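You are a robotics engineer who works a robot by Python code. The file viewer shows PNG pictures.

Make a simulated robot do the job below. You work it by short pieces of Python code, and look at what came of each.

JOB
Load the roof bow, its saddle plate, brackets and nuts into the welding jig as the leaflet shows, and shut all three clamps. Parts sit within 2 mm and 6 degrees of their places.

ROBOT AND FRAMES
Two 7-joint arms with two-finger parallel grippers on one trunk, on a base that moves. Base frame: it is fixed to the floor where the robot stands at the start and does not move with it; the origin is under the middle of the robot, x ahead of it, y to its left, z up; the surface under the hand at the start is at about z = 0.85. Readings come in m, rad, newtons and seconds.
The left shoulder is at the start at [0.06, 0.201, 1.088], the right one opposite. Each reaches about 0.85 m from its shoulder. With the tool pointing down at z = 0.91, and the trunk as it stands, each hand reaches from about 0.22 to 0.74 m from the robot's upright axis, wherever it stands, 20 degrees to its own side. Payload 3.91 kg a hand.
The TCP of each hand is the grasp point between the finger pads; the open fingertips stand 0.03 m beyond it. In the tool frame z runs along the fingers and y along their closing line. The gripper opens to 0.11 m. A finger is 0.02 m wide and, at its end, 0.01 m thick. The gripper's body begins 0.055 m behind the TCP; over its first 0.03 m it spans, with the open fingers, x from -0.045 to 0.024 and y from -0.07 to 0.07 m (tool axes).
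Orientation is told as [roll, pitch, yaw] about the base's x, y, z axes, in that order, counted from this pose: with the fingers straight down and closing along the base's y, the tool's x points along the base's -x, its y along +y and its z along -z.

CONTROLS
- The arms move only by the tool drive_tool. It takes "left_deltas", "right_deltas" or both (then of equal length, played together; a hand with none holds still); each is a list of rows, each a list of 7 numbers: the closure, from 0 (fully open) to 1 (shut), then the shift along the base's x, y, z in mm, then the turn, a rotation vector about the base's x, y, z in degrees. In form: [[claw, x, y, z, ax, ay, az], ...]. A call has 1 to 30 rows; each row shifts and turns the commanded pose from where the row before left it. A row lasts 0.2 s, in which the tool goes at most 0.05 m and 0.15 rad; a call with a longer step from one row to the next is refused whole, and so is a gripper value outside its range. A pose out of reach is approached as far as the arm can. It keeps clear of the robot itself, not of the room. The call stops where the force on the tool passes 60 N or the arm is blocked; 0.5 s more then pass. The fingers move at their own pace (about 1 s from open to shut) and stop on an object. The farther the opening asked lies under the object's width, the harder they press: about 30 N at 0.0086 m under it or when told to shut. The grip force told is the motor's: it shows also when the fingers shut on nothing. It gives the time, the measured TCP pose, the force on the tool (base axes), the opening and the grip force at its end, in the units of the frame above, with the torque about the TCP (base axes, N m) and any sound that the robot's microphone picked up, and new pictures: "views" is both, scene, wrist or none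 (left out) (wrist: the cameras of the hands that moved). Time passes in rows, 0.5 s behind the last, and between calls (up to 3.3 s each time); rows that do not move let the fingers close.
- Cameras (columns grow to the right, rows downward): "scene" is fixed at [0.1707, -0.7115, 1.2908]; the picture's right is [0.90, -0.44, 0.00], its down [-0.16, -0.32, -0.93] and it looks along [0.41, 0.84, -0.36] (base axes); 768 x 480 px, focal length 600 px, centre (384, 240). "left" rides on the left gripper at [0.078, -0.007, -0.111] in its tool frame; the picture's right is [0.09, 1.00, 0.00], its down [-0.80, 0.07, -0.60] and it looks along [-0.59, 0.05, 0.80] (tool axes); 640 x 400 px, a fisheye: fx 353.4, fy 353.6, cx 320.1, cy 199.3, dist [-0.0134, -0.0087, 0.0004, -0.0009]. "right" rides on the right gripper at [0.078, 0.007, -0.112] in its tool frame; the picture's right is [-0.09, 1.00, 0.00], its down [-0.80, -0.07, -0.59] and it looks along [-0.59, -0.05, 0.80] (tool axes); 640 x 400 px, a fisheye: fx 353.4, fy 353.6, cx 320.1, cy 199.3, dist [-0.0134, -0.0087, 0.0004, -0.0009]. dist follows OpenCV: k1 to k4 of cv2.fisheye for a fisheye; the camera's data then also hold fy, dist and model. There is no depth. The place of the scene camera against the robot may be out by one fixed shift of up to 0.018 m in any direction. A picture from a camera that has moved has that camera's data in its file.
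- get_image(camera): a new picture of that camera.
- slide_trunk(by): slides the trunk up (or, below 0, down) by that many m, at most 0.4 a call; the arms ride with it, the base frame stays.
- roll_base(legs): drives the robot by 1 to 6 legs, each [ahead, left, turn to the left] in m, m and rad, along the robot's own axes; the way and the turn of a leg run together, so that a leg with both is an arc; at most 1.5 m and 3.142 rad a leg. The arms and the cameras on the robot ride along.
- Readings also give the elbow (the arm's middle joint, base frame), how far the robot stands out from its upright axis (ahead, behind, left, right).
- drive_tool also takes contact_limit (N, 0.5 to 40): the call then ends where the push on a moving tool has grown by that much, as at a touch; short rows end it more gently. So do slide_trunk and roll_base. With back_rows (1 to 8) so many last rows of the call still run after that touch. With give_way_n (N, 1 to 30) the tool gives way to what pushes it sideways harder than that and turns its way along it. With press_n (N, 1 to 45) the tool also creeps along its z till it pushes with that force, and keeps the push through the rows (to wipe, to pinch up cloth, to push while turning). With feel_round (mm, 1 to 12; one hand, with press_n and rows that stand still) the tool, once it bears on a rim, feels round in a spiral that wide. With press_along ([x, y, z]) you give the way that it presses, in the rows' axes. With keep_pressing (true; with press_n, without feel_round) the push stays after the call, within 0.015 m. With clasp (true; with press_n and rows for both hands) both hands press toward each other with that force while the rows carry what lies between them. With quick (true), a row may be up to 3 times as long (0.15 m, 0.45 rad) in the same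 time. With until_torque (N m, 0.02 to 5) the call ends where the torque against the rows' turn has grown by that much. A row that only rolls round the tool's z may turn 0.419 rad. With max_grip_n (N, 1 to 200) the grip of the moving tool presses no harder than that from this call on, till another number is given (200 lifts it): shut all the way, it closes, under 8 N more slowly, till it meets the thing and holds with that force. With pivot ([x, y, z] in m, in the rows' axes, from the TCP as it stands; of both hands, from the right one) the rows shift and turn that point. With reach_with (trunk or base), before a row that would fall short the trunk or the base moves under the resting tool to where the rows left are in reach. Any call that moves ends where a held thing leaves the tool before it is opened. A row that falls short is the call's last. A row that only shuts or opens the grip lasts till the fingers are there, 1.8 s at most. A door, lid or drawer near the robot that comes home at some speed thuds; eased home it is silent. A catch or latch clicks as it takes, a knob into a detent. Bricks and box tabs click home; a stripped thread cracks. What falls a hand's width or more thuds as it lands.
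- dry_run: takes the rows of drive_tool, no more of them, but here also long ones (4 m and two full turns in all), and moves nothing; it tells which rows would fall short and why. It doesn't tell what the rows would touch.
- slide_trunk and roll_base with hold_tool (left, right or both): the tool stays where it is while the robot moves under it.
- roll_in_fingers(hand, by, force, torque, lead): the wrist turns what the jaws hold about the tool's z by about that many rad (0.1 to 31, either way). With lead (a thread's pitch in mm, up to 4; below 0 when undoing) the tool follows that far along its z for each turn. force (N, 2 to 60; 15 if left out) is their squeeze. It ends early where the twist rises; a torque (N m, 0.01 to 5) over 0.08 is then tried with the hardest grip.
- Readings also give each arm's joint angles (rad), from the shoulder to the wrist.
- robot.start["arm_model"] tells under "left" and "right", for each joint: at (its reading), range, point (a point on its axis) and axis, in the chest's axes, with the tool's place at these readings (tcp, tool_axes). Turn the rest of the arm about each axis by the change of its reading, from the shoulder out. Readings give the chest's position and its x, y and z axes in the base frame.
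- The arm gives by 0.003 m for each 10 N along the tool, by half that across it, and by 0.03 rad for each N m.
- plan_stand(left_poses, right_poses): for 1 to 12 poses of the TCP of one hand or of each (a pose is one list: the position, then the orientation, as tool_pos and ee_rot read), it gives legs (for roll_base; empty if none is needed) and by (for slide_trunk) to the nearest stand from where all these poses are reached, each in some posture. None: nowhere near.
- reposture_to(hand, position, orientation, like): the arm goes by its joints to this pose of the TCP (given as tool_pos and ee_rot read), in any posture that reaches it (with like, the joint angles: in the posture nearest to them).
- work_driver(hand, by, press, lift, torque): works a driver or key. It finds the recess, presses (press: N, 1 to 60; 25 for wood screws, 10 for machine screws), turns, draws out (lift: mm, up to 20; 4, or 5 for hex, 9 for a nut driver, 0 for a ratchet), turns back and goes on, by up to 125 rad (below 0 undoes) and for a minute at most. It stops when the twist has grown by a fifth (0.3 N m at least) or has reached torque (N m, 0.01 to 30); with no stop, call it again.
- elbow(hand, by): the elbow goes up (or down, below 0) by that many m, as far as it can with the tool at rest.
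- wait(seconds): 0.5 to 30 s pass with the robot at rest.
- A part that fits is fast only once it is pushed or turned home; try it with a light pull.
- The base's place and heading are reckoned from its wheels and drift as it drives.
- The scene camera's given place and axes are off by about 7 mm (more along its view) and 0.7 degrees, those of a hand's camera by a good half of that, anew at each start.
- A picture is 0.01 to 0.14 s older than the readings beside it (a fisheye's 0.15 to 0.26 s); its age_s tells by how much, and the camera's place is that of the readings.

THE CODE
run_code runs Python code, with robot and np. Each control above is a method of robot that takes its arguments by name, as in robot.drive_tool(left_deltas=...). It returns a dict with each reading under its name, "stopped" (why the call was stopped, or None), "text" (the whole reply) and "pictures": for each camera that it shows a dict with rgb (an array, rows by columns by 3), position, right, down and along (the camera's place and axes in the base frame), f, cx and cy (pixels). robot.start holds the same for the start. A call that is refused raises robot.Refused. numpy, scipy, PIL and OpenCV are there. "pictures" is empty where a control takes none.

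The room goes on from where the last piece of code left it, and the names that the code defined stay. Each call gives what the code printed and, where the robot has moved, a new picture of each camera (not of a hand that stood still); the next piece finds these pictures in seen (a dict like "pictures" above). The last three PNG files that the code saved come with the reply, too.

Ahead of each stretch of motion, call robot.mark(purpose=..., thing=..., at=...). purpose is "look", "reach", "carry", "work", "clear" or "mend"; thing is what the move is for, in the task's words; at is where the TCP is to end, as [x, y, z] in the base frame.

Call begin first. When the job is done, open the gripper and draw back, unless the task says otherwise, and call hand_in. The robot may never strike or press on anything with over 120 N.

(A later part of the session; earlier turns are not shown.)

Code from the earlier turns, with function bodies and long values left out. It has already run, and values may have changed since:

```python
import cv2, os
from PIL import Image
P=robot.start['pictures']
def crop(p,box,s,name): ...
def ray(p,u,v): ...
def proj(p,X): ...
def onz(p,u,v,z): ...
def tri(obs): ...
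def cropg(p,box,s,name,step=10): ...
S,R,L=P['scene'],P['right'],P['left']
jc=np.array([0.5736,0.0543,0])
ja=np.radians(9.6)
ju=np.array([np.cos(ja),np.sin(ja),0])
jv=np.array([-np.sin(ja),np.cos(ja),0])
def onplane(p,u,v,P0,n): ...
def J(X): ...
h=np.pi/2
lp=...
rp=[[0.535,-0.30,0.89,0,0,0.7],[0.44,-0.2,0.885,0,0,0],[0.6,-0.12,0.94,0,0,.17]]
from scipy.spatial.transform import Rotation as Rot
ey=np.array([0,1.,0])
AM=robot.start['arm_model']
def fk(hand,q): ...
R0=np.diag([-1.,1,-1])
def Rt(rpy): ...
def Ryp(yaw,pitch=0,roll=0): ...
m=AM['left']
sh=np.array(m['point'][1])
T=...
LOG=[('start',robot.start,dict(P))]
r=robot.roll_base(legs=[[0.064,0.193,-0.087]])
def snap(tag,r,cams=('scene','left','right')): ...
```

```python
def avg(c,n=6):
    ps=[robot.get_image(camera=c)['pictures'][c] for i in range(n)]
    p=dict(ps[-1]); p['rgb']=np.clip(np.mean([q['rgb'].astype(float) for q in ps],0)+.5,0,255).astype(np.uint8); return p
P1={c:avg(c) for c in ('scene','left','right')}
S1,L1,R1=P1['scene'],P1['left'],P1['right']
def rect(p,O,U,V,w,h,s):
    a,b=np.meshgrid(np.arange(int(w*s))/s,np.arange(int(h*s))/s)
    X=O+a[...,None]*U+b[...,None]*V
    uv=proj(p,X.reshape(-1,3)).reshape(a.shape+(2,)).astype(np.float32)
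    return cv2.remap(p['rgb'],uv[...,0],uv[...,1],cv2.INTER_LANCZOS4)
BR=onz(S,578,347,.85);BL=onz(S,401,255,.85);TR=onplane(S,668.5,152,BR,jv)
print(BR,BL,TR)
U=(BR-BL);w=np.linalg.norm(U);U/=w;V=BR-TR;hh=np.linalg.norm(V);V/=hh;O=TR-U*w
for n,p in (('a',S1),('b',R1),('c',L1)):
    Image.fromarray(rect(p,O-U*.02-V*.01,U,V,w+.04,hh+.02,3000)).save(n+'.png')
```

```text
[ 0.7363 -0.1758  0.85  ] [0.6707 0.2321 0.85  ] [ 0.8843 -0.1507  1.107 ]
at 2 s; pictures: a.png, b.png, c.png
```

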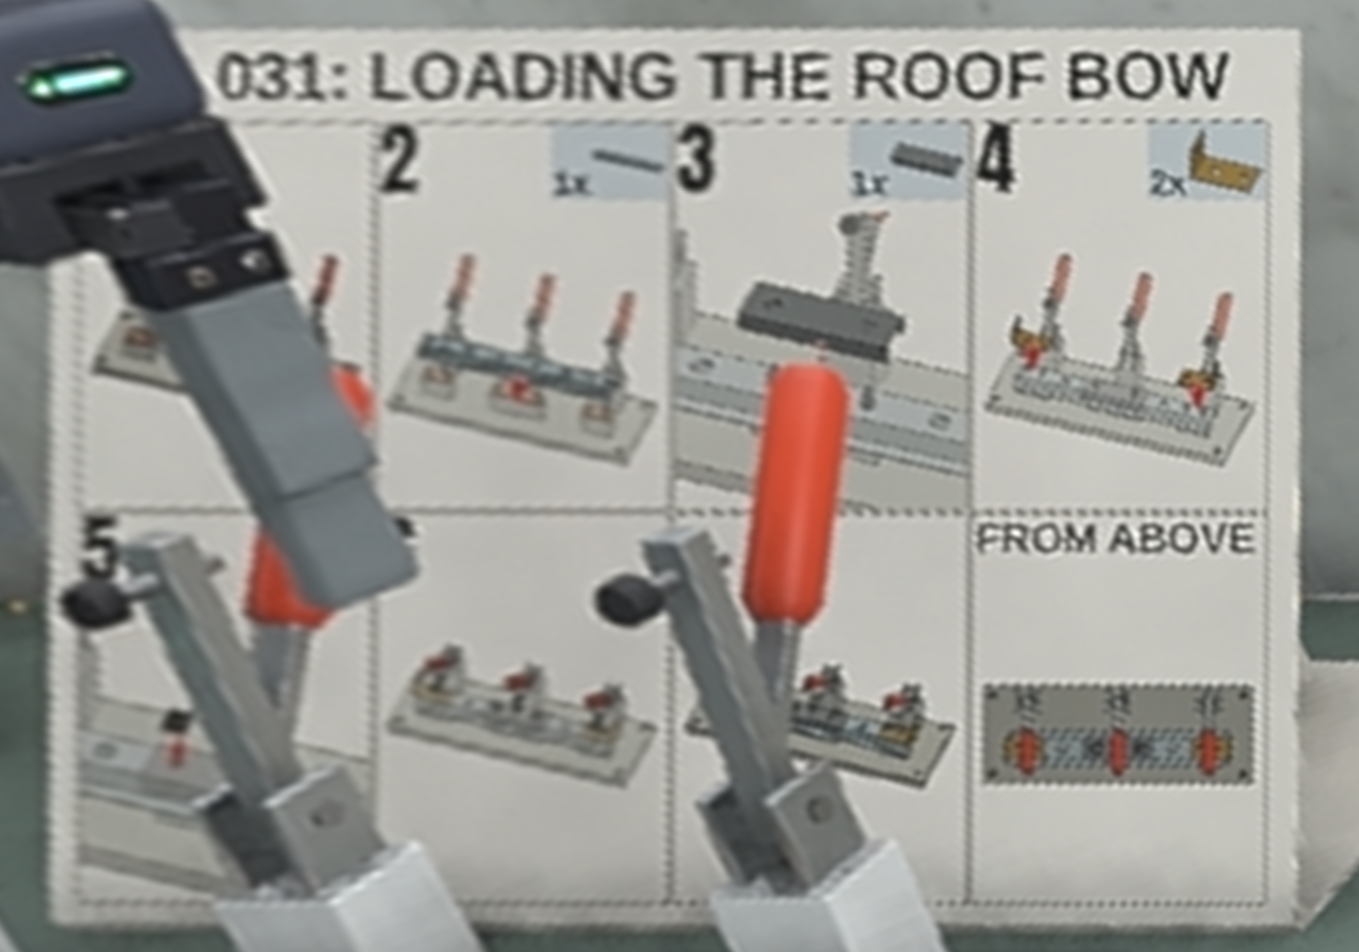

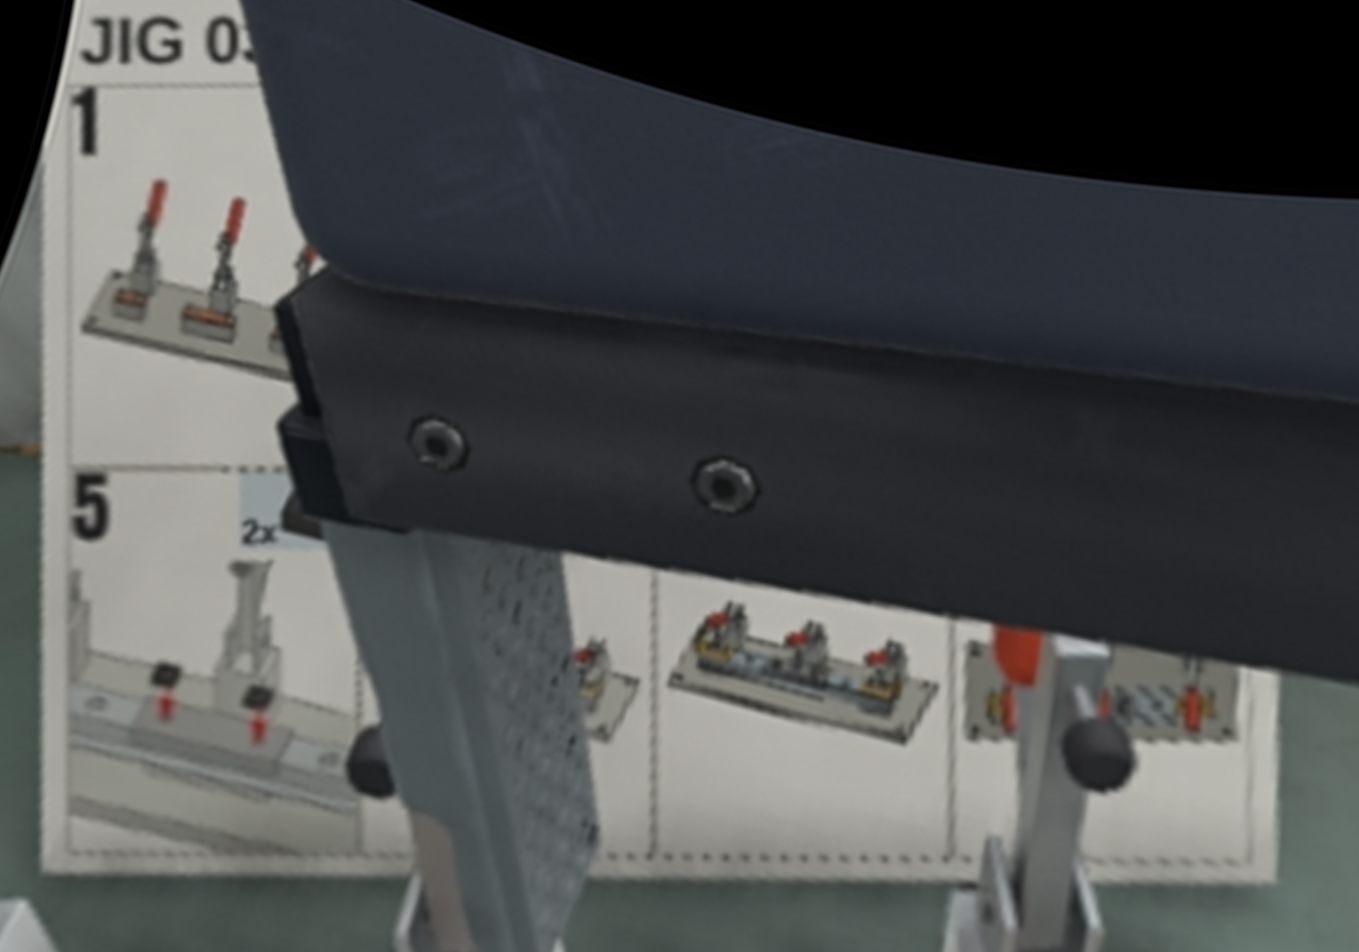

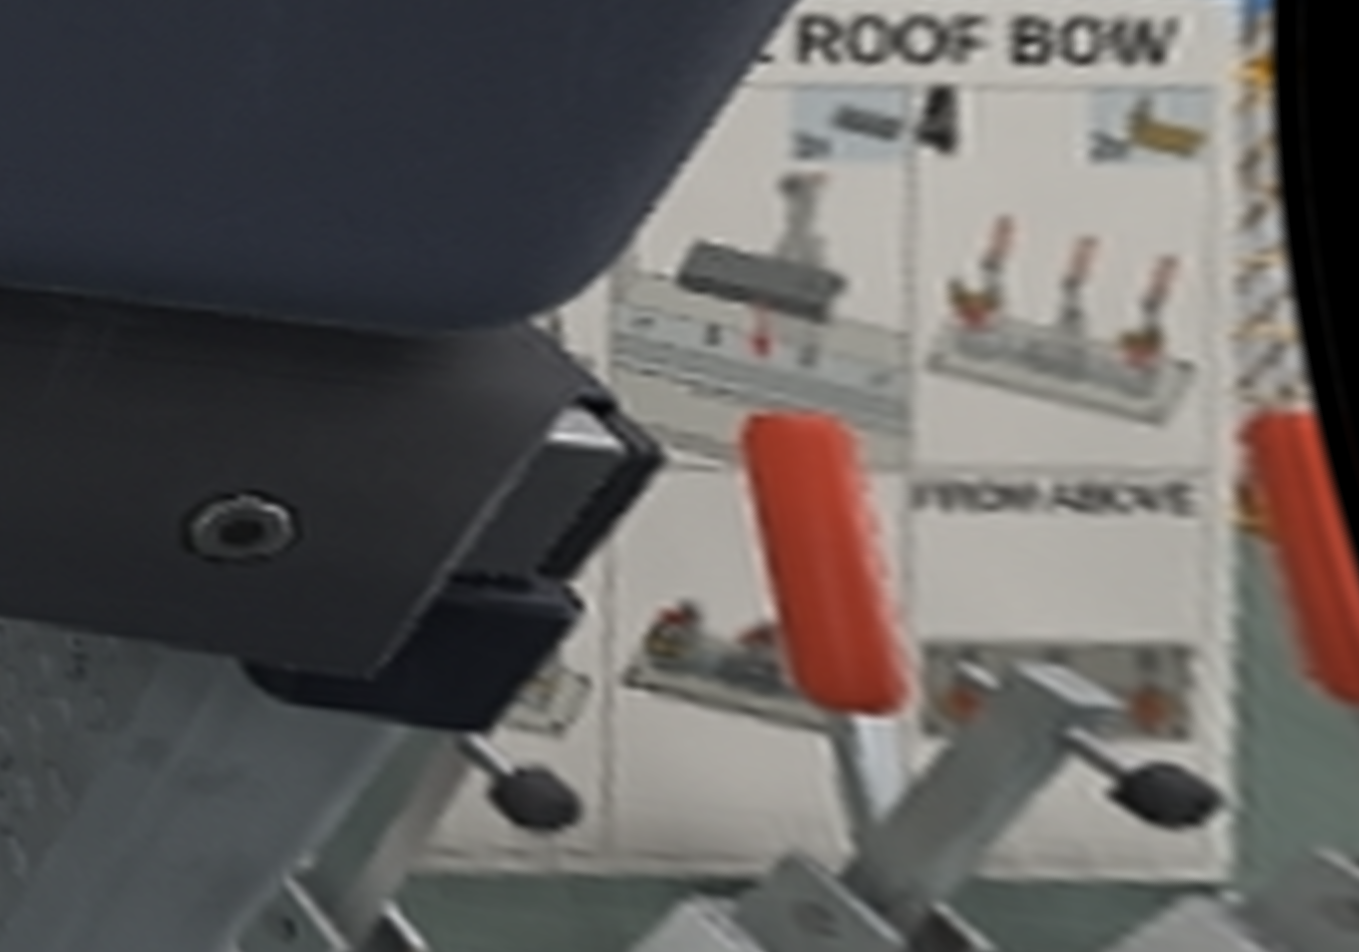

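```python
cropg(R1,(185,0,345,260),6,'a.png');cropg(R1,(370,0,640,250),5,'b.png');cropg(L1,(0,50,240,290),5,'c.png')
def blob(p,u,v,r=7,dark=True,ch=None):
    im=p['rgb'].astype(float); g=im.mean(2) if ch is None else im[...,ch]
    for it in range(3):
        u0,v0=int(round(u)),int(round(v));R_=int(r)+1
        ys,xs=np.mgrid[max(v0-R_,0):min(v0+R_+1,g.shape[0]),max(u0-R_,0):min(u0+R_+1,g.shape[1])]
        w=g[ys,xs]*(1 if dark else -1);d=np.hypot(xs-u,ys-v)
        bg=np.median(w[(d>r-1.5)&(d<=r)]);lo=w[d<=r].min()
        W=np.clip((bg-w)/(bg-lo)-0.3,0,0.4)*(d<=r)
        u,v=(W*xs).sum()/W.sum(),(W*ys).sum()/W.sum()
    return round(float(u),2),round(float(v),2)
hb=[blob(L1,u,v,r) for u,v,r in [(211,134,6),(233,132,6),(263,129,7),(304,126,6),(358,123,6),(399,121,7),(430,120,6),(451,120,6)]]
print(hb)
X=np.array([onz(L1,u,v,0.872) for u,v in hb]);print(X,np.linalg.norm(X-X.mean(0),axis=1))
print([ (blob(L1,u,v,5),onz(L1,*blob(L1,u,v,5),0.864)) for u,v in [(294,241),(336,236)]])
```

```text
[(211.02, 133.56), (232.42, 131.3), (263.23, 128.58), (303.76, 125.49), (358.27, 122.46), (398.94, 120.91), (429.78, 120.2), (450.79, 120.16)]
[[0.5821 0.3521 0.872 ]
 [0.5797 0.3822 0.872 ]
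 [0.5765 0.4237 0.872 ]
 [0.5724 0.4763 0.872 ]
 [0.567  0.5458 0.872 ]
 [0.5627 0.5986 0.872 ]
 [0.5594 0.6402 0.872 ]
 [0.5573 0.6699 0.872 ]] [0.1595 0.1293 0.0877 0.0349 0.0348 0.0878 0.1295 0.1593]
[((293.39, 241.01), array([0.7797, 0.456 , 0.864 ])), ((335.68, 235.85), array([0.7675, 0.5246, 0.864 ]))]
at 2 s; pictures: a.png, b.png, c.png
```

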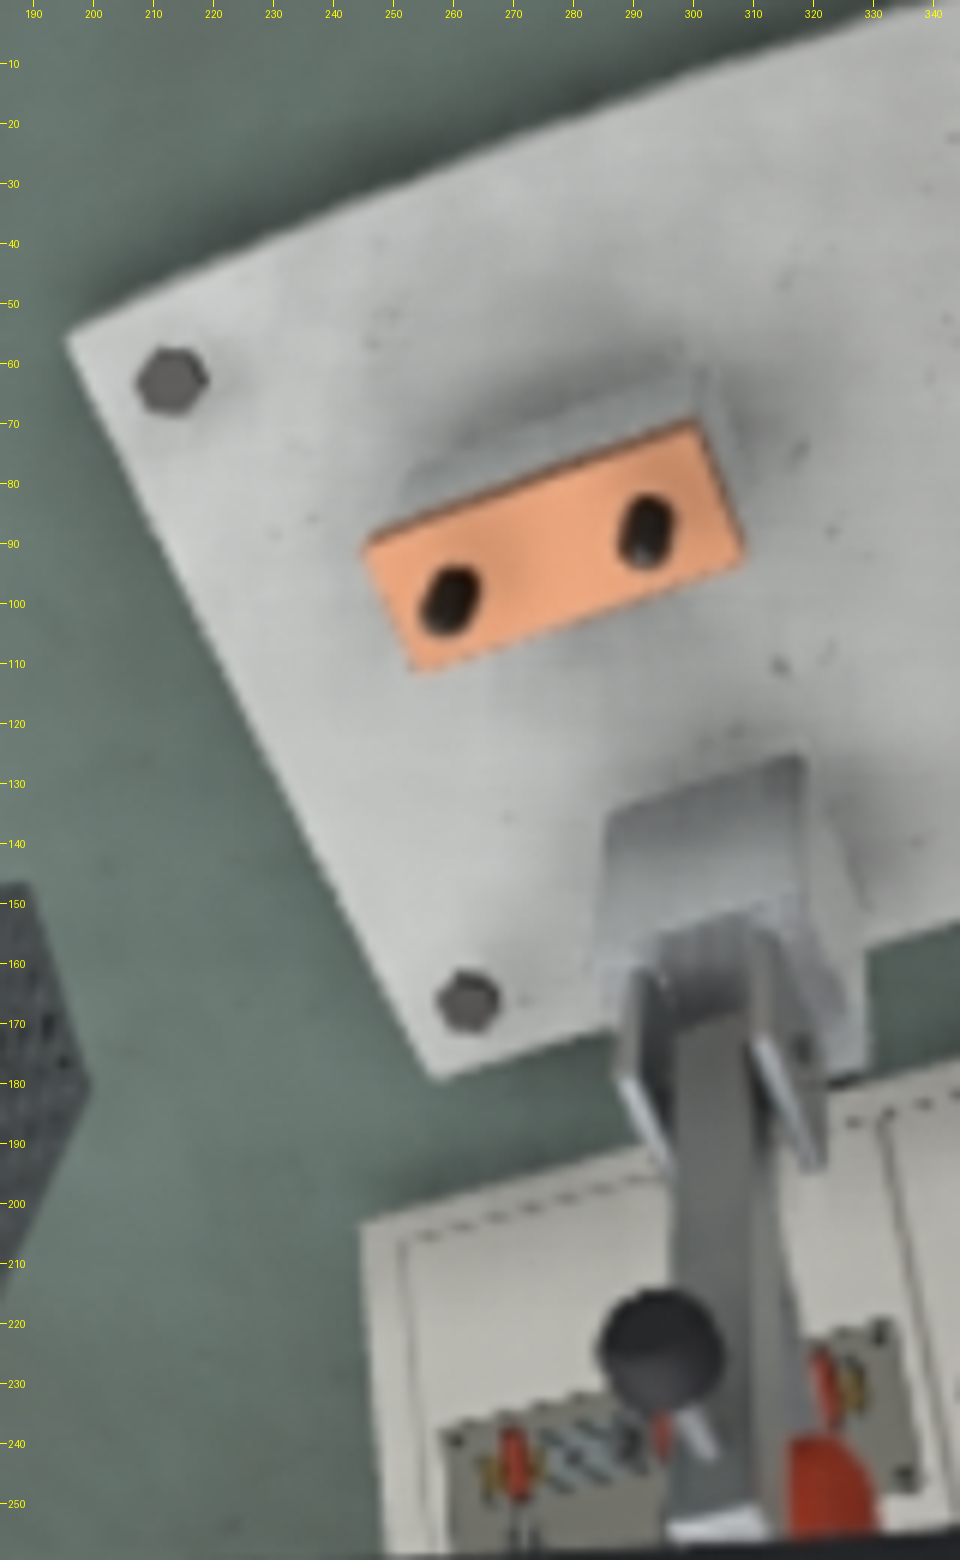

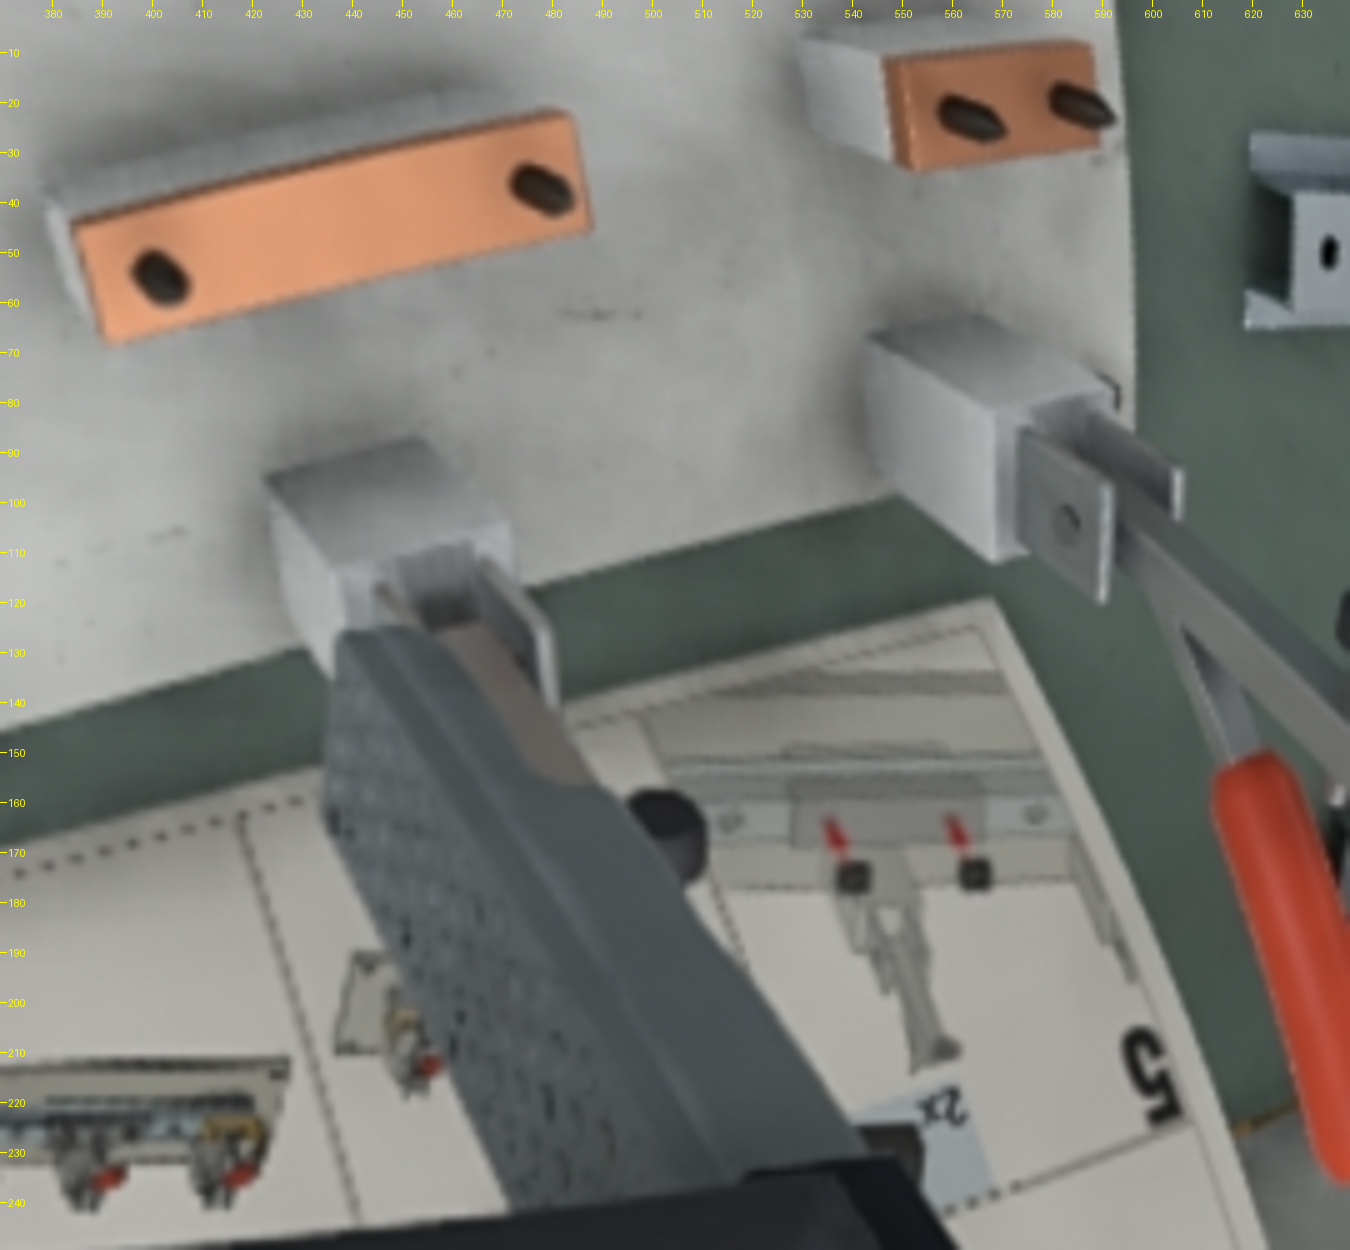

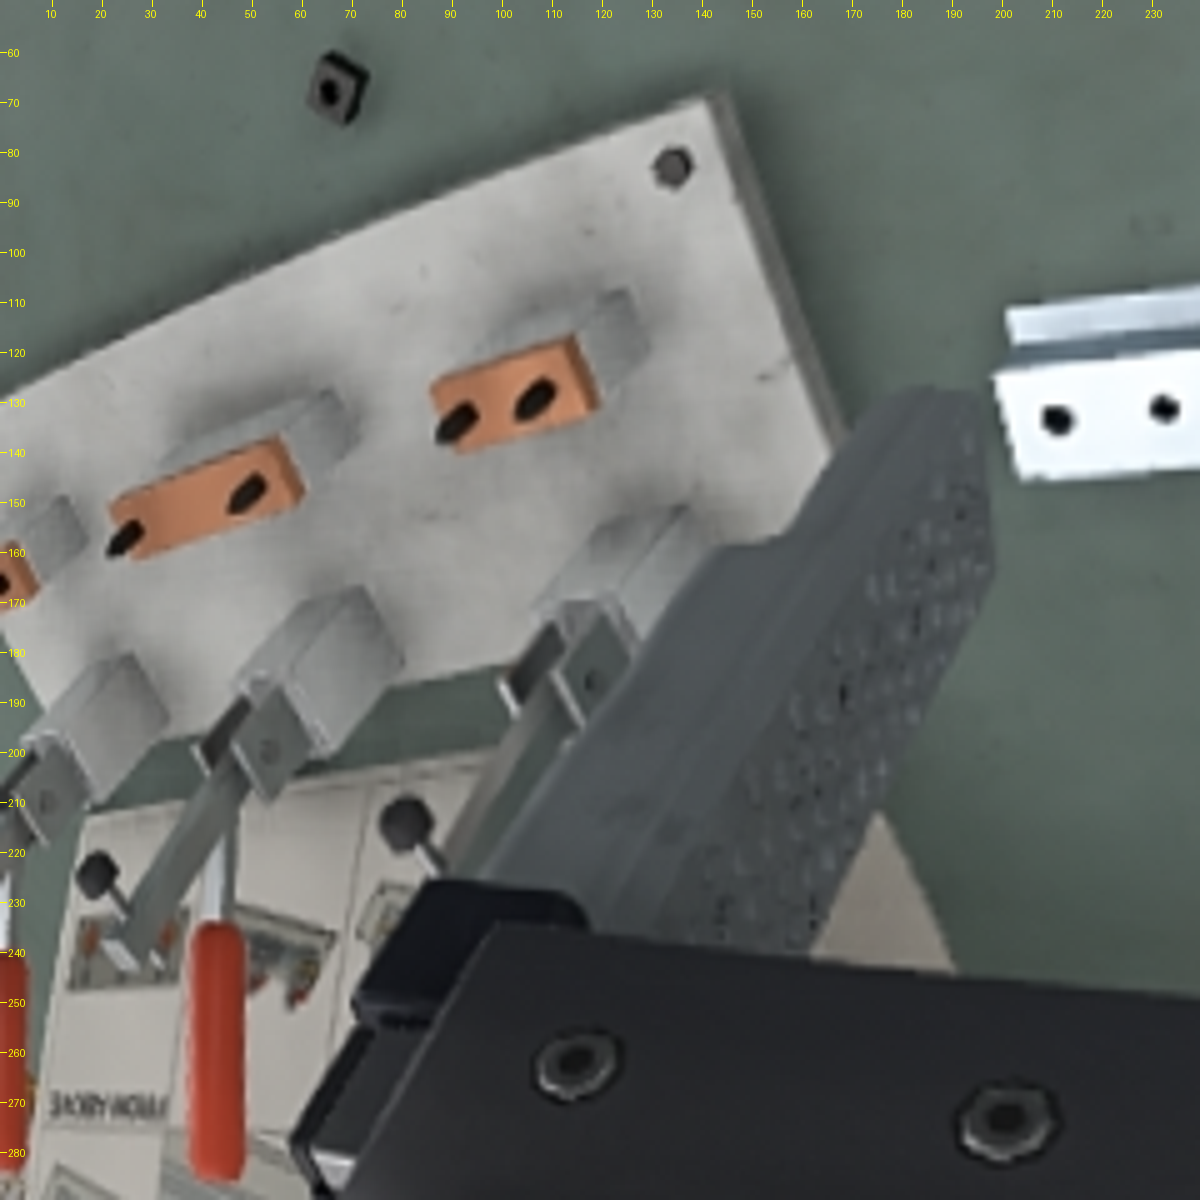

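```python
from scipy.spatial.transform import Slerp
cur=r
def pose(hd,rr=None):
    rr=rr or cur
    return np.array(rr[hd+'_tool_pos'],float),Rt(rr[hd+'_ee_rot'])
def cl(gap): return float(np.clip(1-gap/0.11,0,1))
GAP={'left':0.11,'right':0.11}
def longrows(hd,wps):
    p,Rr=pose(hd);rows=[]
    for q,Rq in wps:
        rows.append([cl(GAP[hd])]+list((np.array(q)-p)*1000)+list(Rot.from_matrix(Rq@Rr.T).as_rotvec(degrees=True)));p,Rr=np.array(q),Rq
    return rows
for yaw in (94.5,-85.5):
    s=1 if yaw>0 else -1
    w=[([0.569,0.511+s*.018,0.96],Ryp(yaw,20)),([0.569,0.511+s*.018,0.885],Ryp(yaw,20)),([0.54,0.511,0.97],Ryp(yaw,20)),([0.573,0.054+s*.018,0.97],Ryp(yaw+5,20)),([0.573,0.054+s*.018,0.92],Ryp(yaw+5,20)),([0.573,0.3,1.08],Ryp(yaw+5,20)),([0.7736-s*.003,0.49+s*.02,0.95],Ryp(yaw+5,20)),([0.7736-s*.003,0.49+s*.02,0.882],Ryp(yaw+5,20))]
    print(yaw,robot.dry_run(left_deltas=longrows('left',w)))
print(proj(S,[[0.56,-0.31,1.05],[0.56,-0.26,1.05],[0.6,-0.12,0.95]]))
cropg(L1,(265,160,435,260),7,'a.png')
```

```text
94.5 {'stopped': None, 'text': 'every row is in reach', 'every row is in reach': '', 'pictures': {}}
-85.5 {'stopped': None, 'text': 'left hand would fall short: row 4, 5, 6 (row 4: the arm would meet the other arm; short by 0.098 m and 0.0 rad; another posture of the arm reaches the last pose; with reach_with the robot looks for a place from which the rows are in reach)', 'left hand would fall short': 'row 4, 5, 6 (row 4: the arm would meet the other arm; short by 0.098 m and 0.0 rad; another posture of the arm reaches the last pose; with reach_with the robot looks for a place from which the rows are in reach)', 'pictures': {}}
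[[561.4777 275.1167]
 [528.4076 257.315 ]
 [478.0735 285.3359]]
at 2 s; pictures: scene, a.png
```

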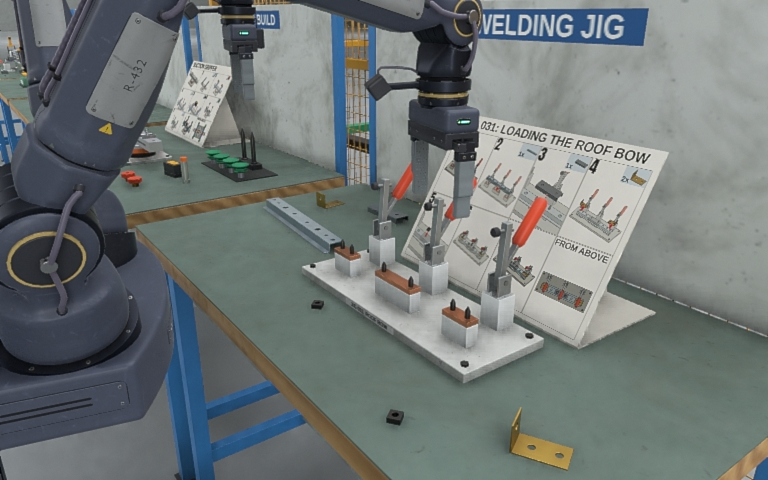

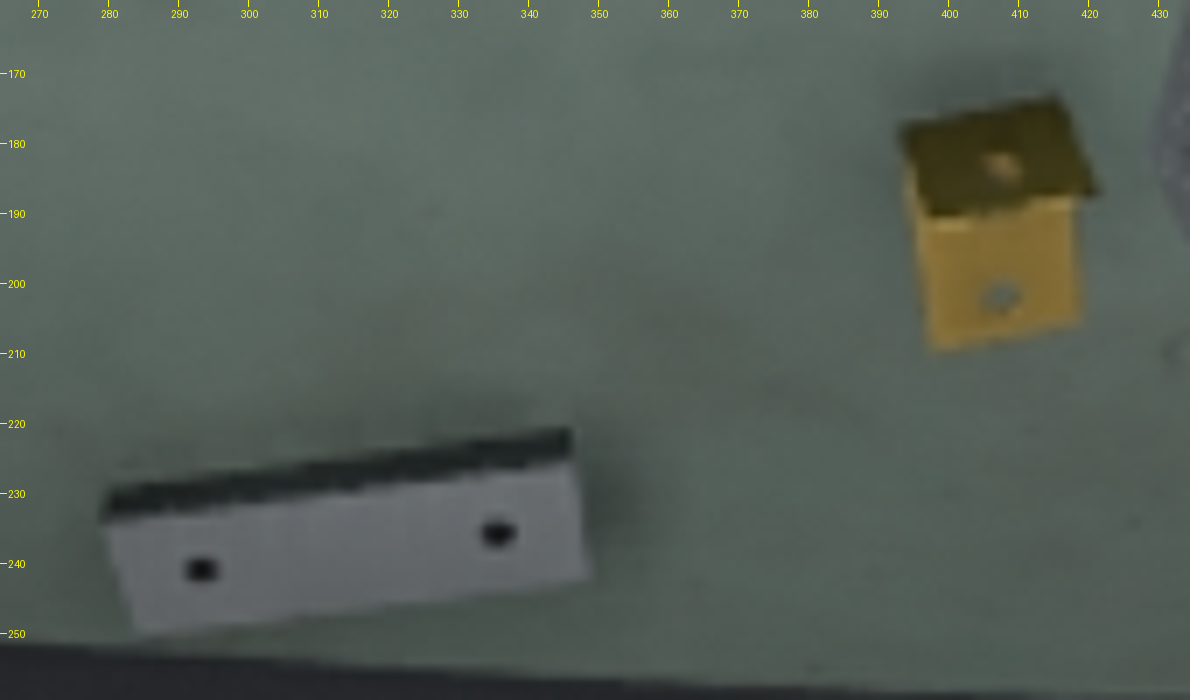

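```python
def dense(hd,wps,rnd=0.03,start=None):
    p0,Rs=start or pose(hd)
    ps=[p0]+[np.array(w[0],float) for w in wps];Rs=Rot.from_matrix([Rs]+[w[1] for w in wps])
    seg=[max(np.linalg.norm(ps[i+1]-ps[i]),(Rs[i+1]*Rs[i].inv()).magnitude()/3.0,1e-5) for i in range(len(wps))]
    s=np.concatenate([[0],np.cumsum(seg)]);N=600;t=np.linspace(0,s[-1],N)
    Pp=np.stack([np.interp(t,s,[p[k] for p in ps]) for k in range(3)],1)
    Q=Slerp(s,Rs)(np.clip(t,0,s[-1])).as_quat()
    for i in range(1,N):
        if Q[i]@Q[i-1]<0:Q[i]*=-1
    A=np.hstack([Pp,Q]);k=int(min(rnd/s[-1]*N,N//3))
    if k>1 and len(wps)>1:
        pad=np.vstack([2*A[0]-A[k:0:-1],A,2*A[-1]-A[-2:-k-2:-1]]);ker=np.hanning(2*k+1);ker/=ker.sum()
        A=np.stack([np.convolve(pad[:,j],ker,'valid') for j in range(7)],1)
    return A,s[-1]
def mkrows(hd,wps,gap=None,n=None,v=0.04,rnd=0.03,gapspan=(0,1),start=None):
    A,Ls=dense(hd,wps,rnd,start)
    if n is None:n=max(int(np.ceil(Ls/v))+2,2) if Ls>v*0.5 else 1
    ramp=np.minimum(np.minimum(np.arange(n)+1,n-np.arange(n))/3,1);f=np.concatenate([[0],np.cumsum(ramp)/ramp.sum()])
    B=np.stack([np.interp(f,np.linspace(0,1,len(A)),A[:,j]) for j in range(7)],1)
    g0=GAP[hd];g1=g0 if gap is None else gap;rows=[]
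    for i in range(n):
        dR=(Rot.from_quat(B[i+1,3:])*Rot.from_quat(B[i,3:]).inv()).as_rotvec(degrees=True)
        a=np.clip(((i+1)/n-gapspan[0])/(gapspan[1]-gapspan[0]),0,1)
        rows.append([cl(g0+(g1-g0)*a)]+[float(x) for x in (B[i+1,:3]-B[i,:3])*1000]+[float(x) for x in dR])
    return rows
def show(rr,hds):
    print('t',rr['t'],'stopped:',rr['stopped'],[l for l in rr['text'].split('\n') if not l.startswith(('left_','right_','t:','trunk','robot x','stands','chest'))])
    for hd in hds: print(hd,rr[hd+'_tool_pos'],np.degrees(rr[hd+'_ee_rot']).round(2),'F',rr[hd+'_force'],'T',rr[hd+'_torque'],'gap',rr[hd+'_finger_gap'],rr[hd+'_grip_force'],'q',rr[hd+'_joint angles'])
    print('chest',rr['chest position'],rr['robot x, y, heading'])
def drive(left=None,right=None,**kw):
    global cur
    a={}
    if left is not None:a['left_deltas']=left
    if right is not None:a['right_deltas']=right
    rr=robot.drive_tool(**a,**kw);cur=rr
    if left is not None:GAP['left']=0.11*(1-left[-1][0])
    if right is not None:GAP['right']=0.11*(1-right[-1][0])
    show(rr,[h_ for h_,x in (('left',left),('right',right)) if x is not None]);return rr
VW={'R0':('right',robot.start,R),'L0':('left',robot.start,L),'R1':('right',r,R1),'L1':('left',r,L1)}
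def look(tag,hd,n=4):
    p=avg(hd,n);VW[tag]=(hd,cur,p);return p
bc=X.mean(0);bd=X[-1]-X[0];bd/=np.linalg.norm(bd);byaw=np.degrees(np.arctan2(bd[1],bd[0]));print(bc,byaw)
hov=bc+bd*0.018;hov[2]=0.945
robot.mark(purpose='reach',thing='roof bow',at=list(hov))
lr=mkrows('left',[(hov+[0,0,.04],Ryp(byaw,20)),(hov,Ryp(byaw,20))],gap=0.056)
rr_=mkrows('right',[([0.56,-0.31,1.085],Ryp(-5))],n=len(lr))
print(len(lr));drive(lr,rr_)
L2=look('L2','left');R2=look('R2','right');S2=avg('scene')
```

```text
[0.5696 0.5111 0.872 ] 94.47458229914213
18
t 6.7 stopped: None ["left joints allow a turn about the tool's z of: [4.887, -2.443]", "right joints allow a turn about the tool's z of: [3.665, -2.793]"]
left [0.5687, 0.5248, 0.9459] [ 0.06 20.   94.25] F [0.3, -0.9, -0.3] T [-0.02, 0.0, -0.01] gap 0.0559 0.0 q [0.314, 0.565, -0.234, 1.538, 0.173, 1.011, 1.114]
right [0.5596, -0.3109, 1.0853] [ 0.06  0.06 -4.98] F [0.2, 0.2, 0.2] T [0.01, 0.01, 0.02] gap 0.1099 0.1 q [0.312, 0.583, -0.096, 0.991, -0.271, 1.44, -0.363]
chest [0.0723, 0.1929, 1.0878] [0.0699, 0.1926, -0.078]
at 7 s; pictures: scene, right, left
```

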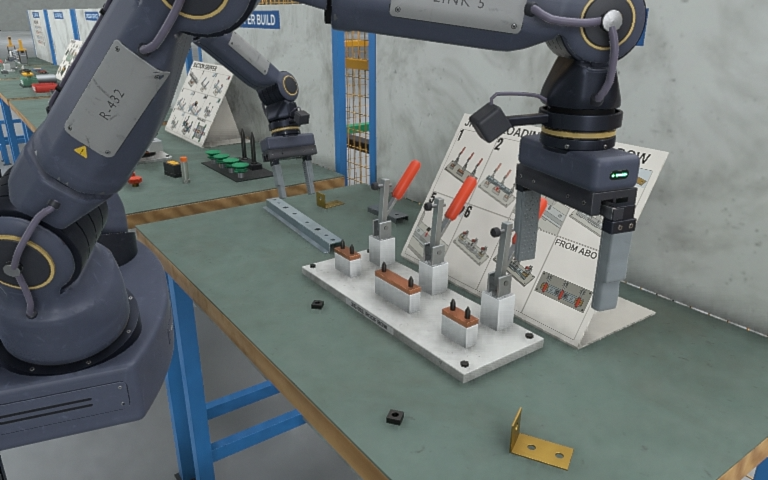

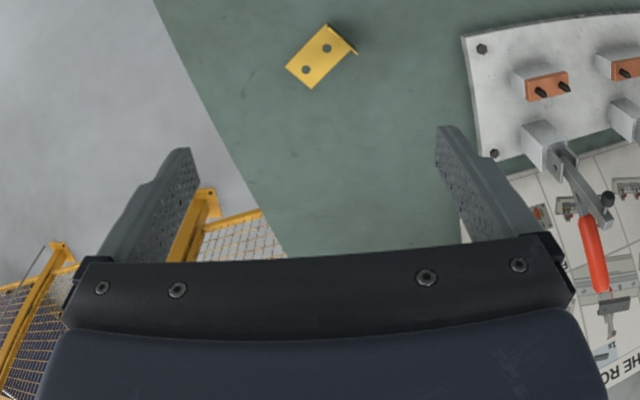

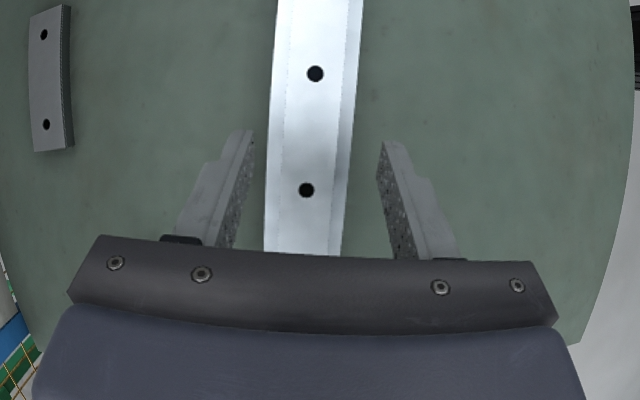

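```python
h4=blob(L2,315,73,14);h5=blob(L2,306,190,14);s1=blob(L2,43,34,9);s2=blob(L2,46,124,9)
print(h4,h5,s1,s2)
for z in (0.868,0.872):
    a,b=onz(L2,*h4,z),onz(L2,*h5,z);print(a,b,np.linalg.norm(a-b))
print(onz(L2,*s1,.862),onz(L2,*s2,.862))
def toolcam(tag):
    hd,rr,p=VW[tag];t,Rr=pose(hd,rr);q=dict(p)
    q['position']=Rr.T@(p['position']-t)
    for k in('right','down','along'):q[k]=Rr.T@p[k]
    return q
for tag in VW:
    q=toolcam(tag);print(tag,q['position'],q['right'],q['along'])
q=toolcam('L2')
for g in (0.056,0.11):print(proj(q,[[x,y,0.03] for y in(-g/2,g/2) for x in(.01,-.01)]))
cropg(L2,(200,110,440,270),5,'a.png');cropg(R2,(450,0,640,310),5,'b.png')
im=np.hstack([L1['rgb'][115:255,125:215],L1['rgb'][115:255,420:510]]);Image.fromarray(im).resize((180*7,140*7),Image.BICUBIC).save('c.png')
```

```text
(314.85, 73.39) (305.94, 189.71) (43.5, 34.21) (46.03, 123.92)
[0.5767 0.4763 0.868 ] [0.5715 0.5466 0.868 ] 0.07053084703983124
[0.5768 0.4766 0.872 ] [0.5716 0.5456 0.872 ] 0.06918419602236425
[0.7871 0.4553 0.862 ] [0.7741 0.5245 0.862 ]
R0 [ 0.0784  0.006  -0.1122] [-0.0892  0.996  -0.0002] [-0.5908 -0.0527  0.8051]
L0 [ 0.0777 -0.0071 -0.1111] [0.0862 0.9963 0.0003] [-0.5933  0.0511  0.8034]
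R1 [ 0.0782  0.0076 -0.1107] [-0.0872  0.9963  0.0023] [-0.5928 -0.0537  0.8036]
L1 [ 0.0781 -0.0063 -0.1127] [ 0.0899  0.996  -0.0032] [-0.5901  0.0558  0.8054]
L2 [ 0.0772 -0.007  -0.112 ] [ 0.0862  0.9963 -0.0026] [-0.5911  0.0533  0.8048]
R2 [ 0.0789  0.0077 -0.1118] [-0.0868  0.9962 -0.0007] [-0.5917 -0.0511  0.8046]
[[258.9965 127.5097]
 [259.0746 165.8683]
 [383.7299 137.1192]
 [376.3472 174.2958]]
[[201.0583 125.0677]
 [204.4451 162.7212]
 [438.9472 143.2775]
 [428.8192 178.8043]]
at 7 s; pictures: a.png, b.png, c.png
```

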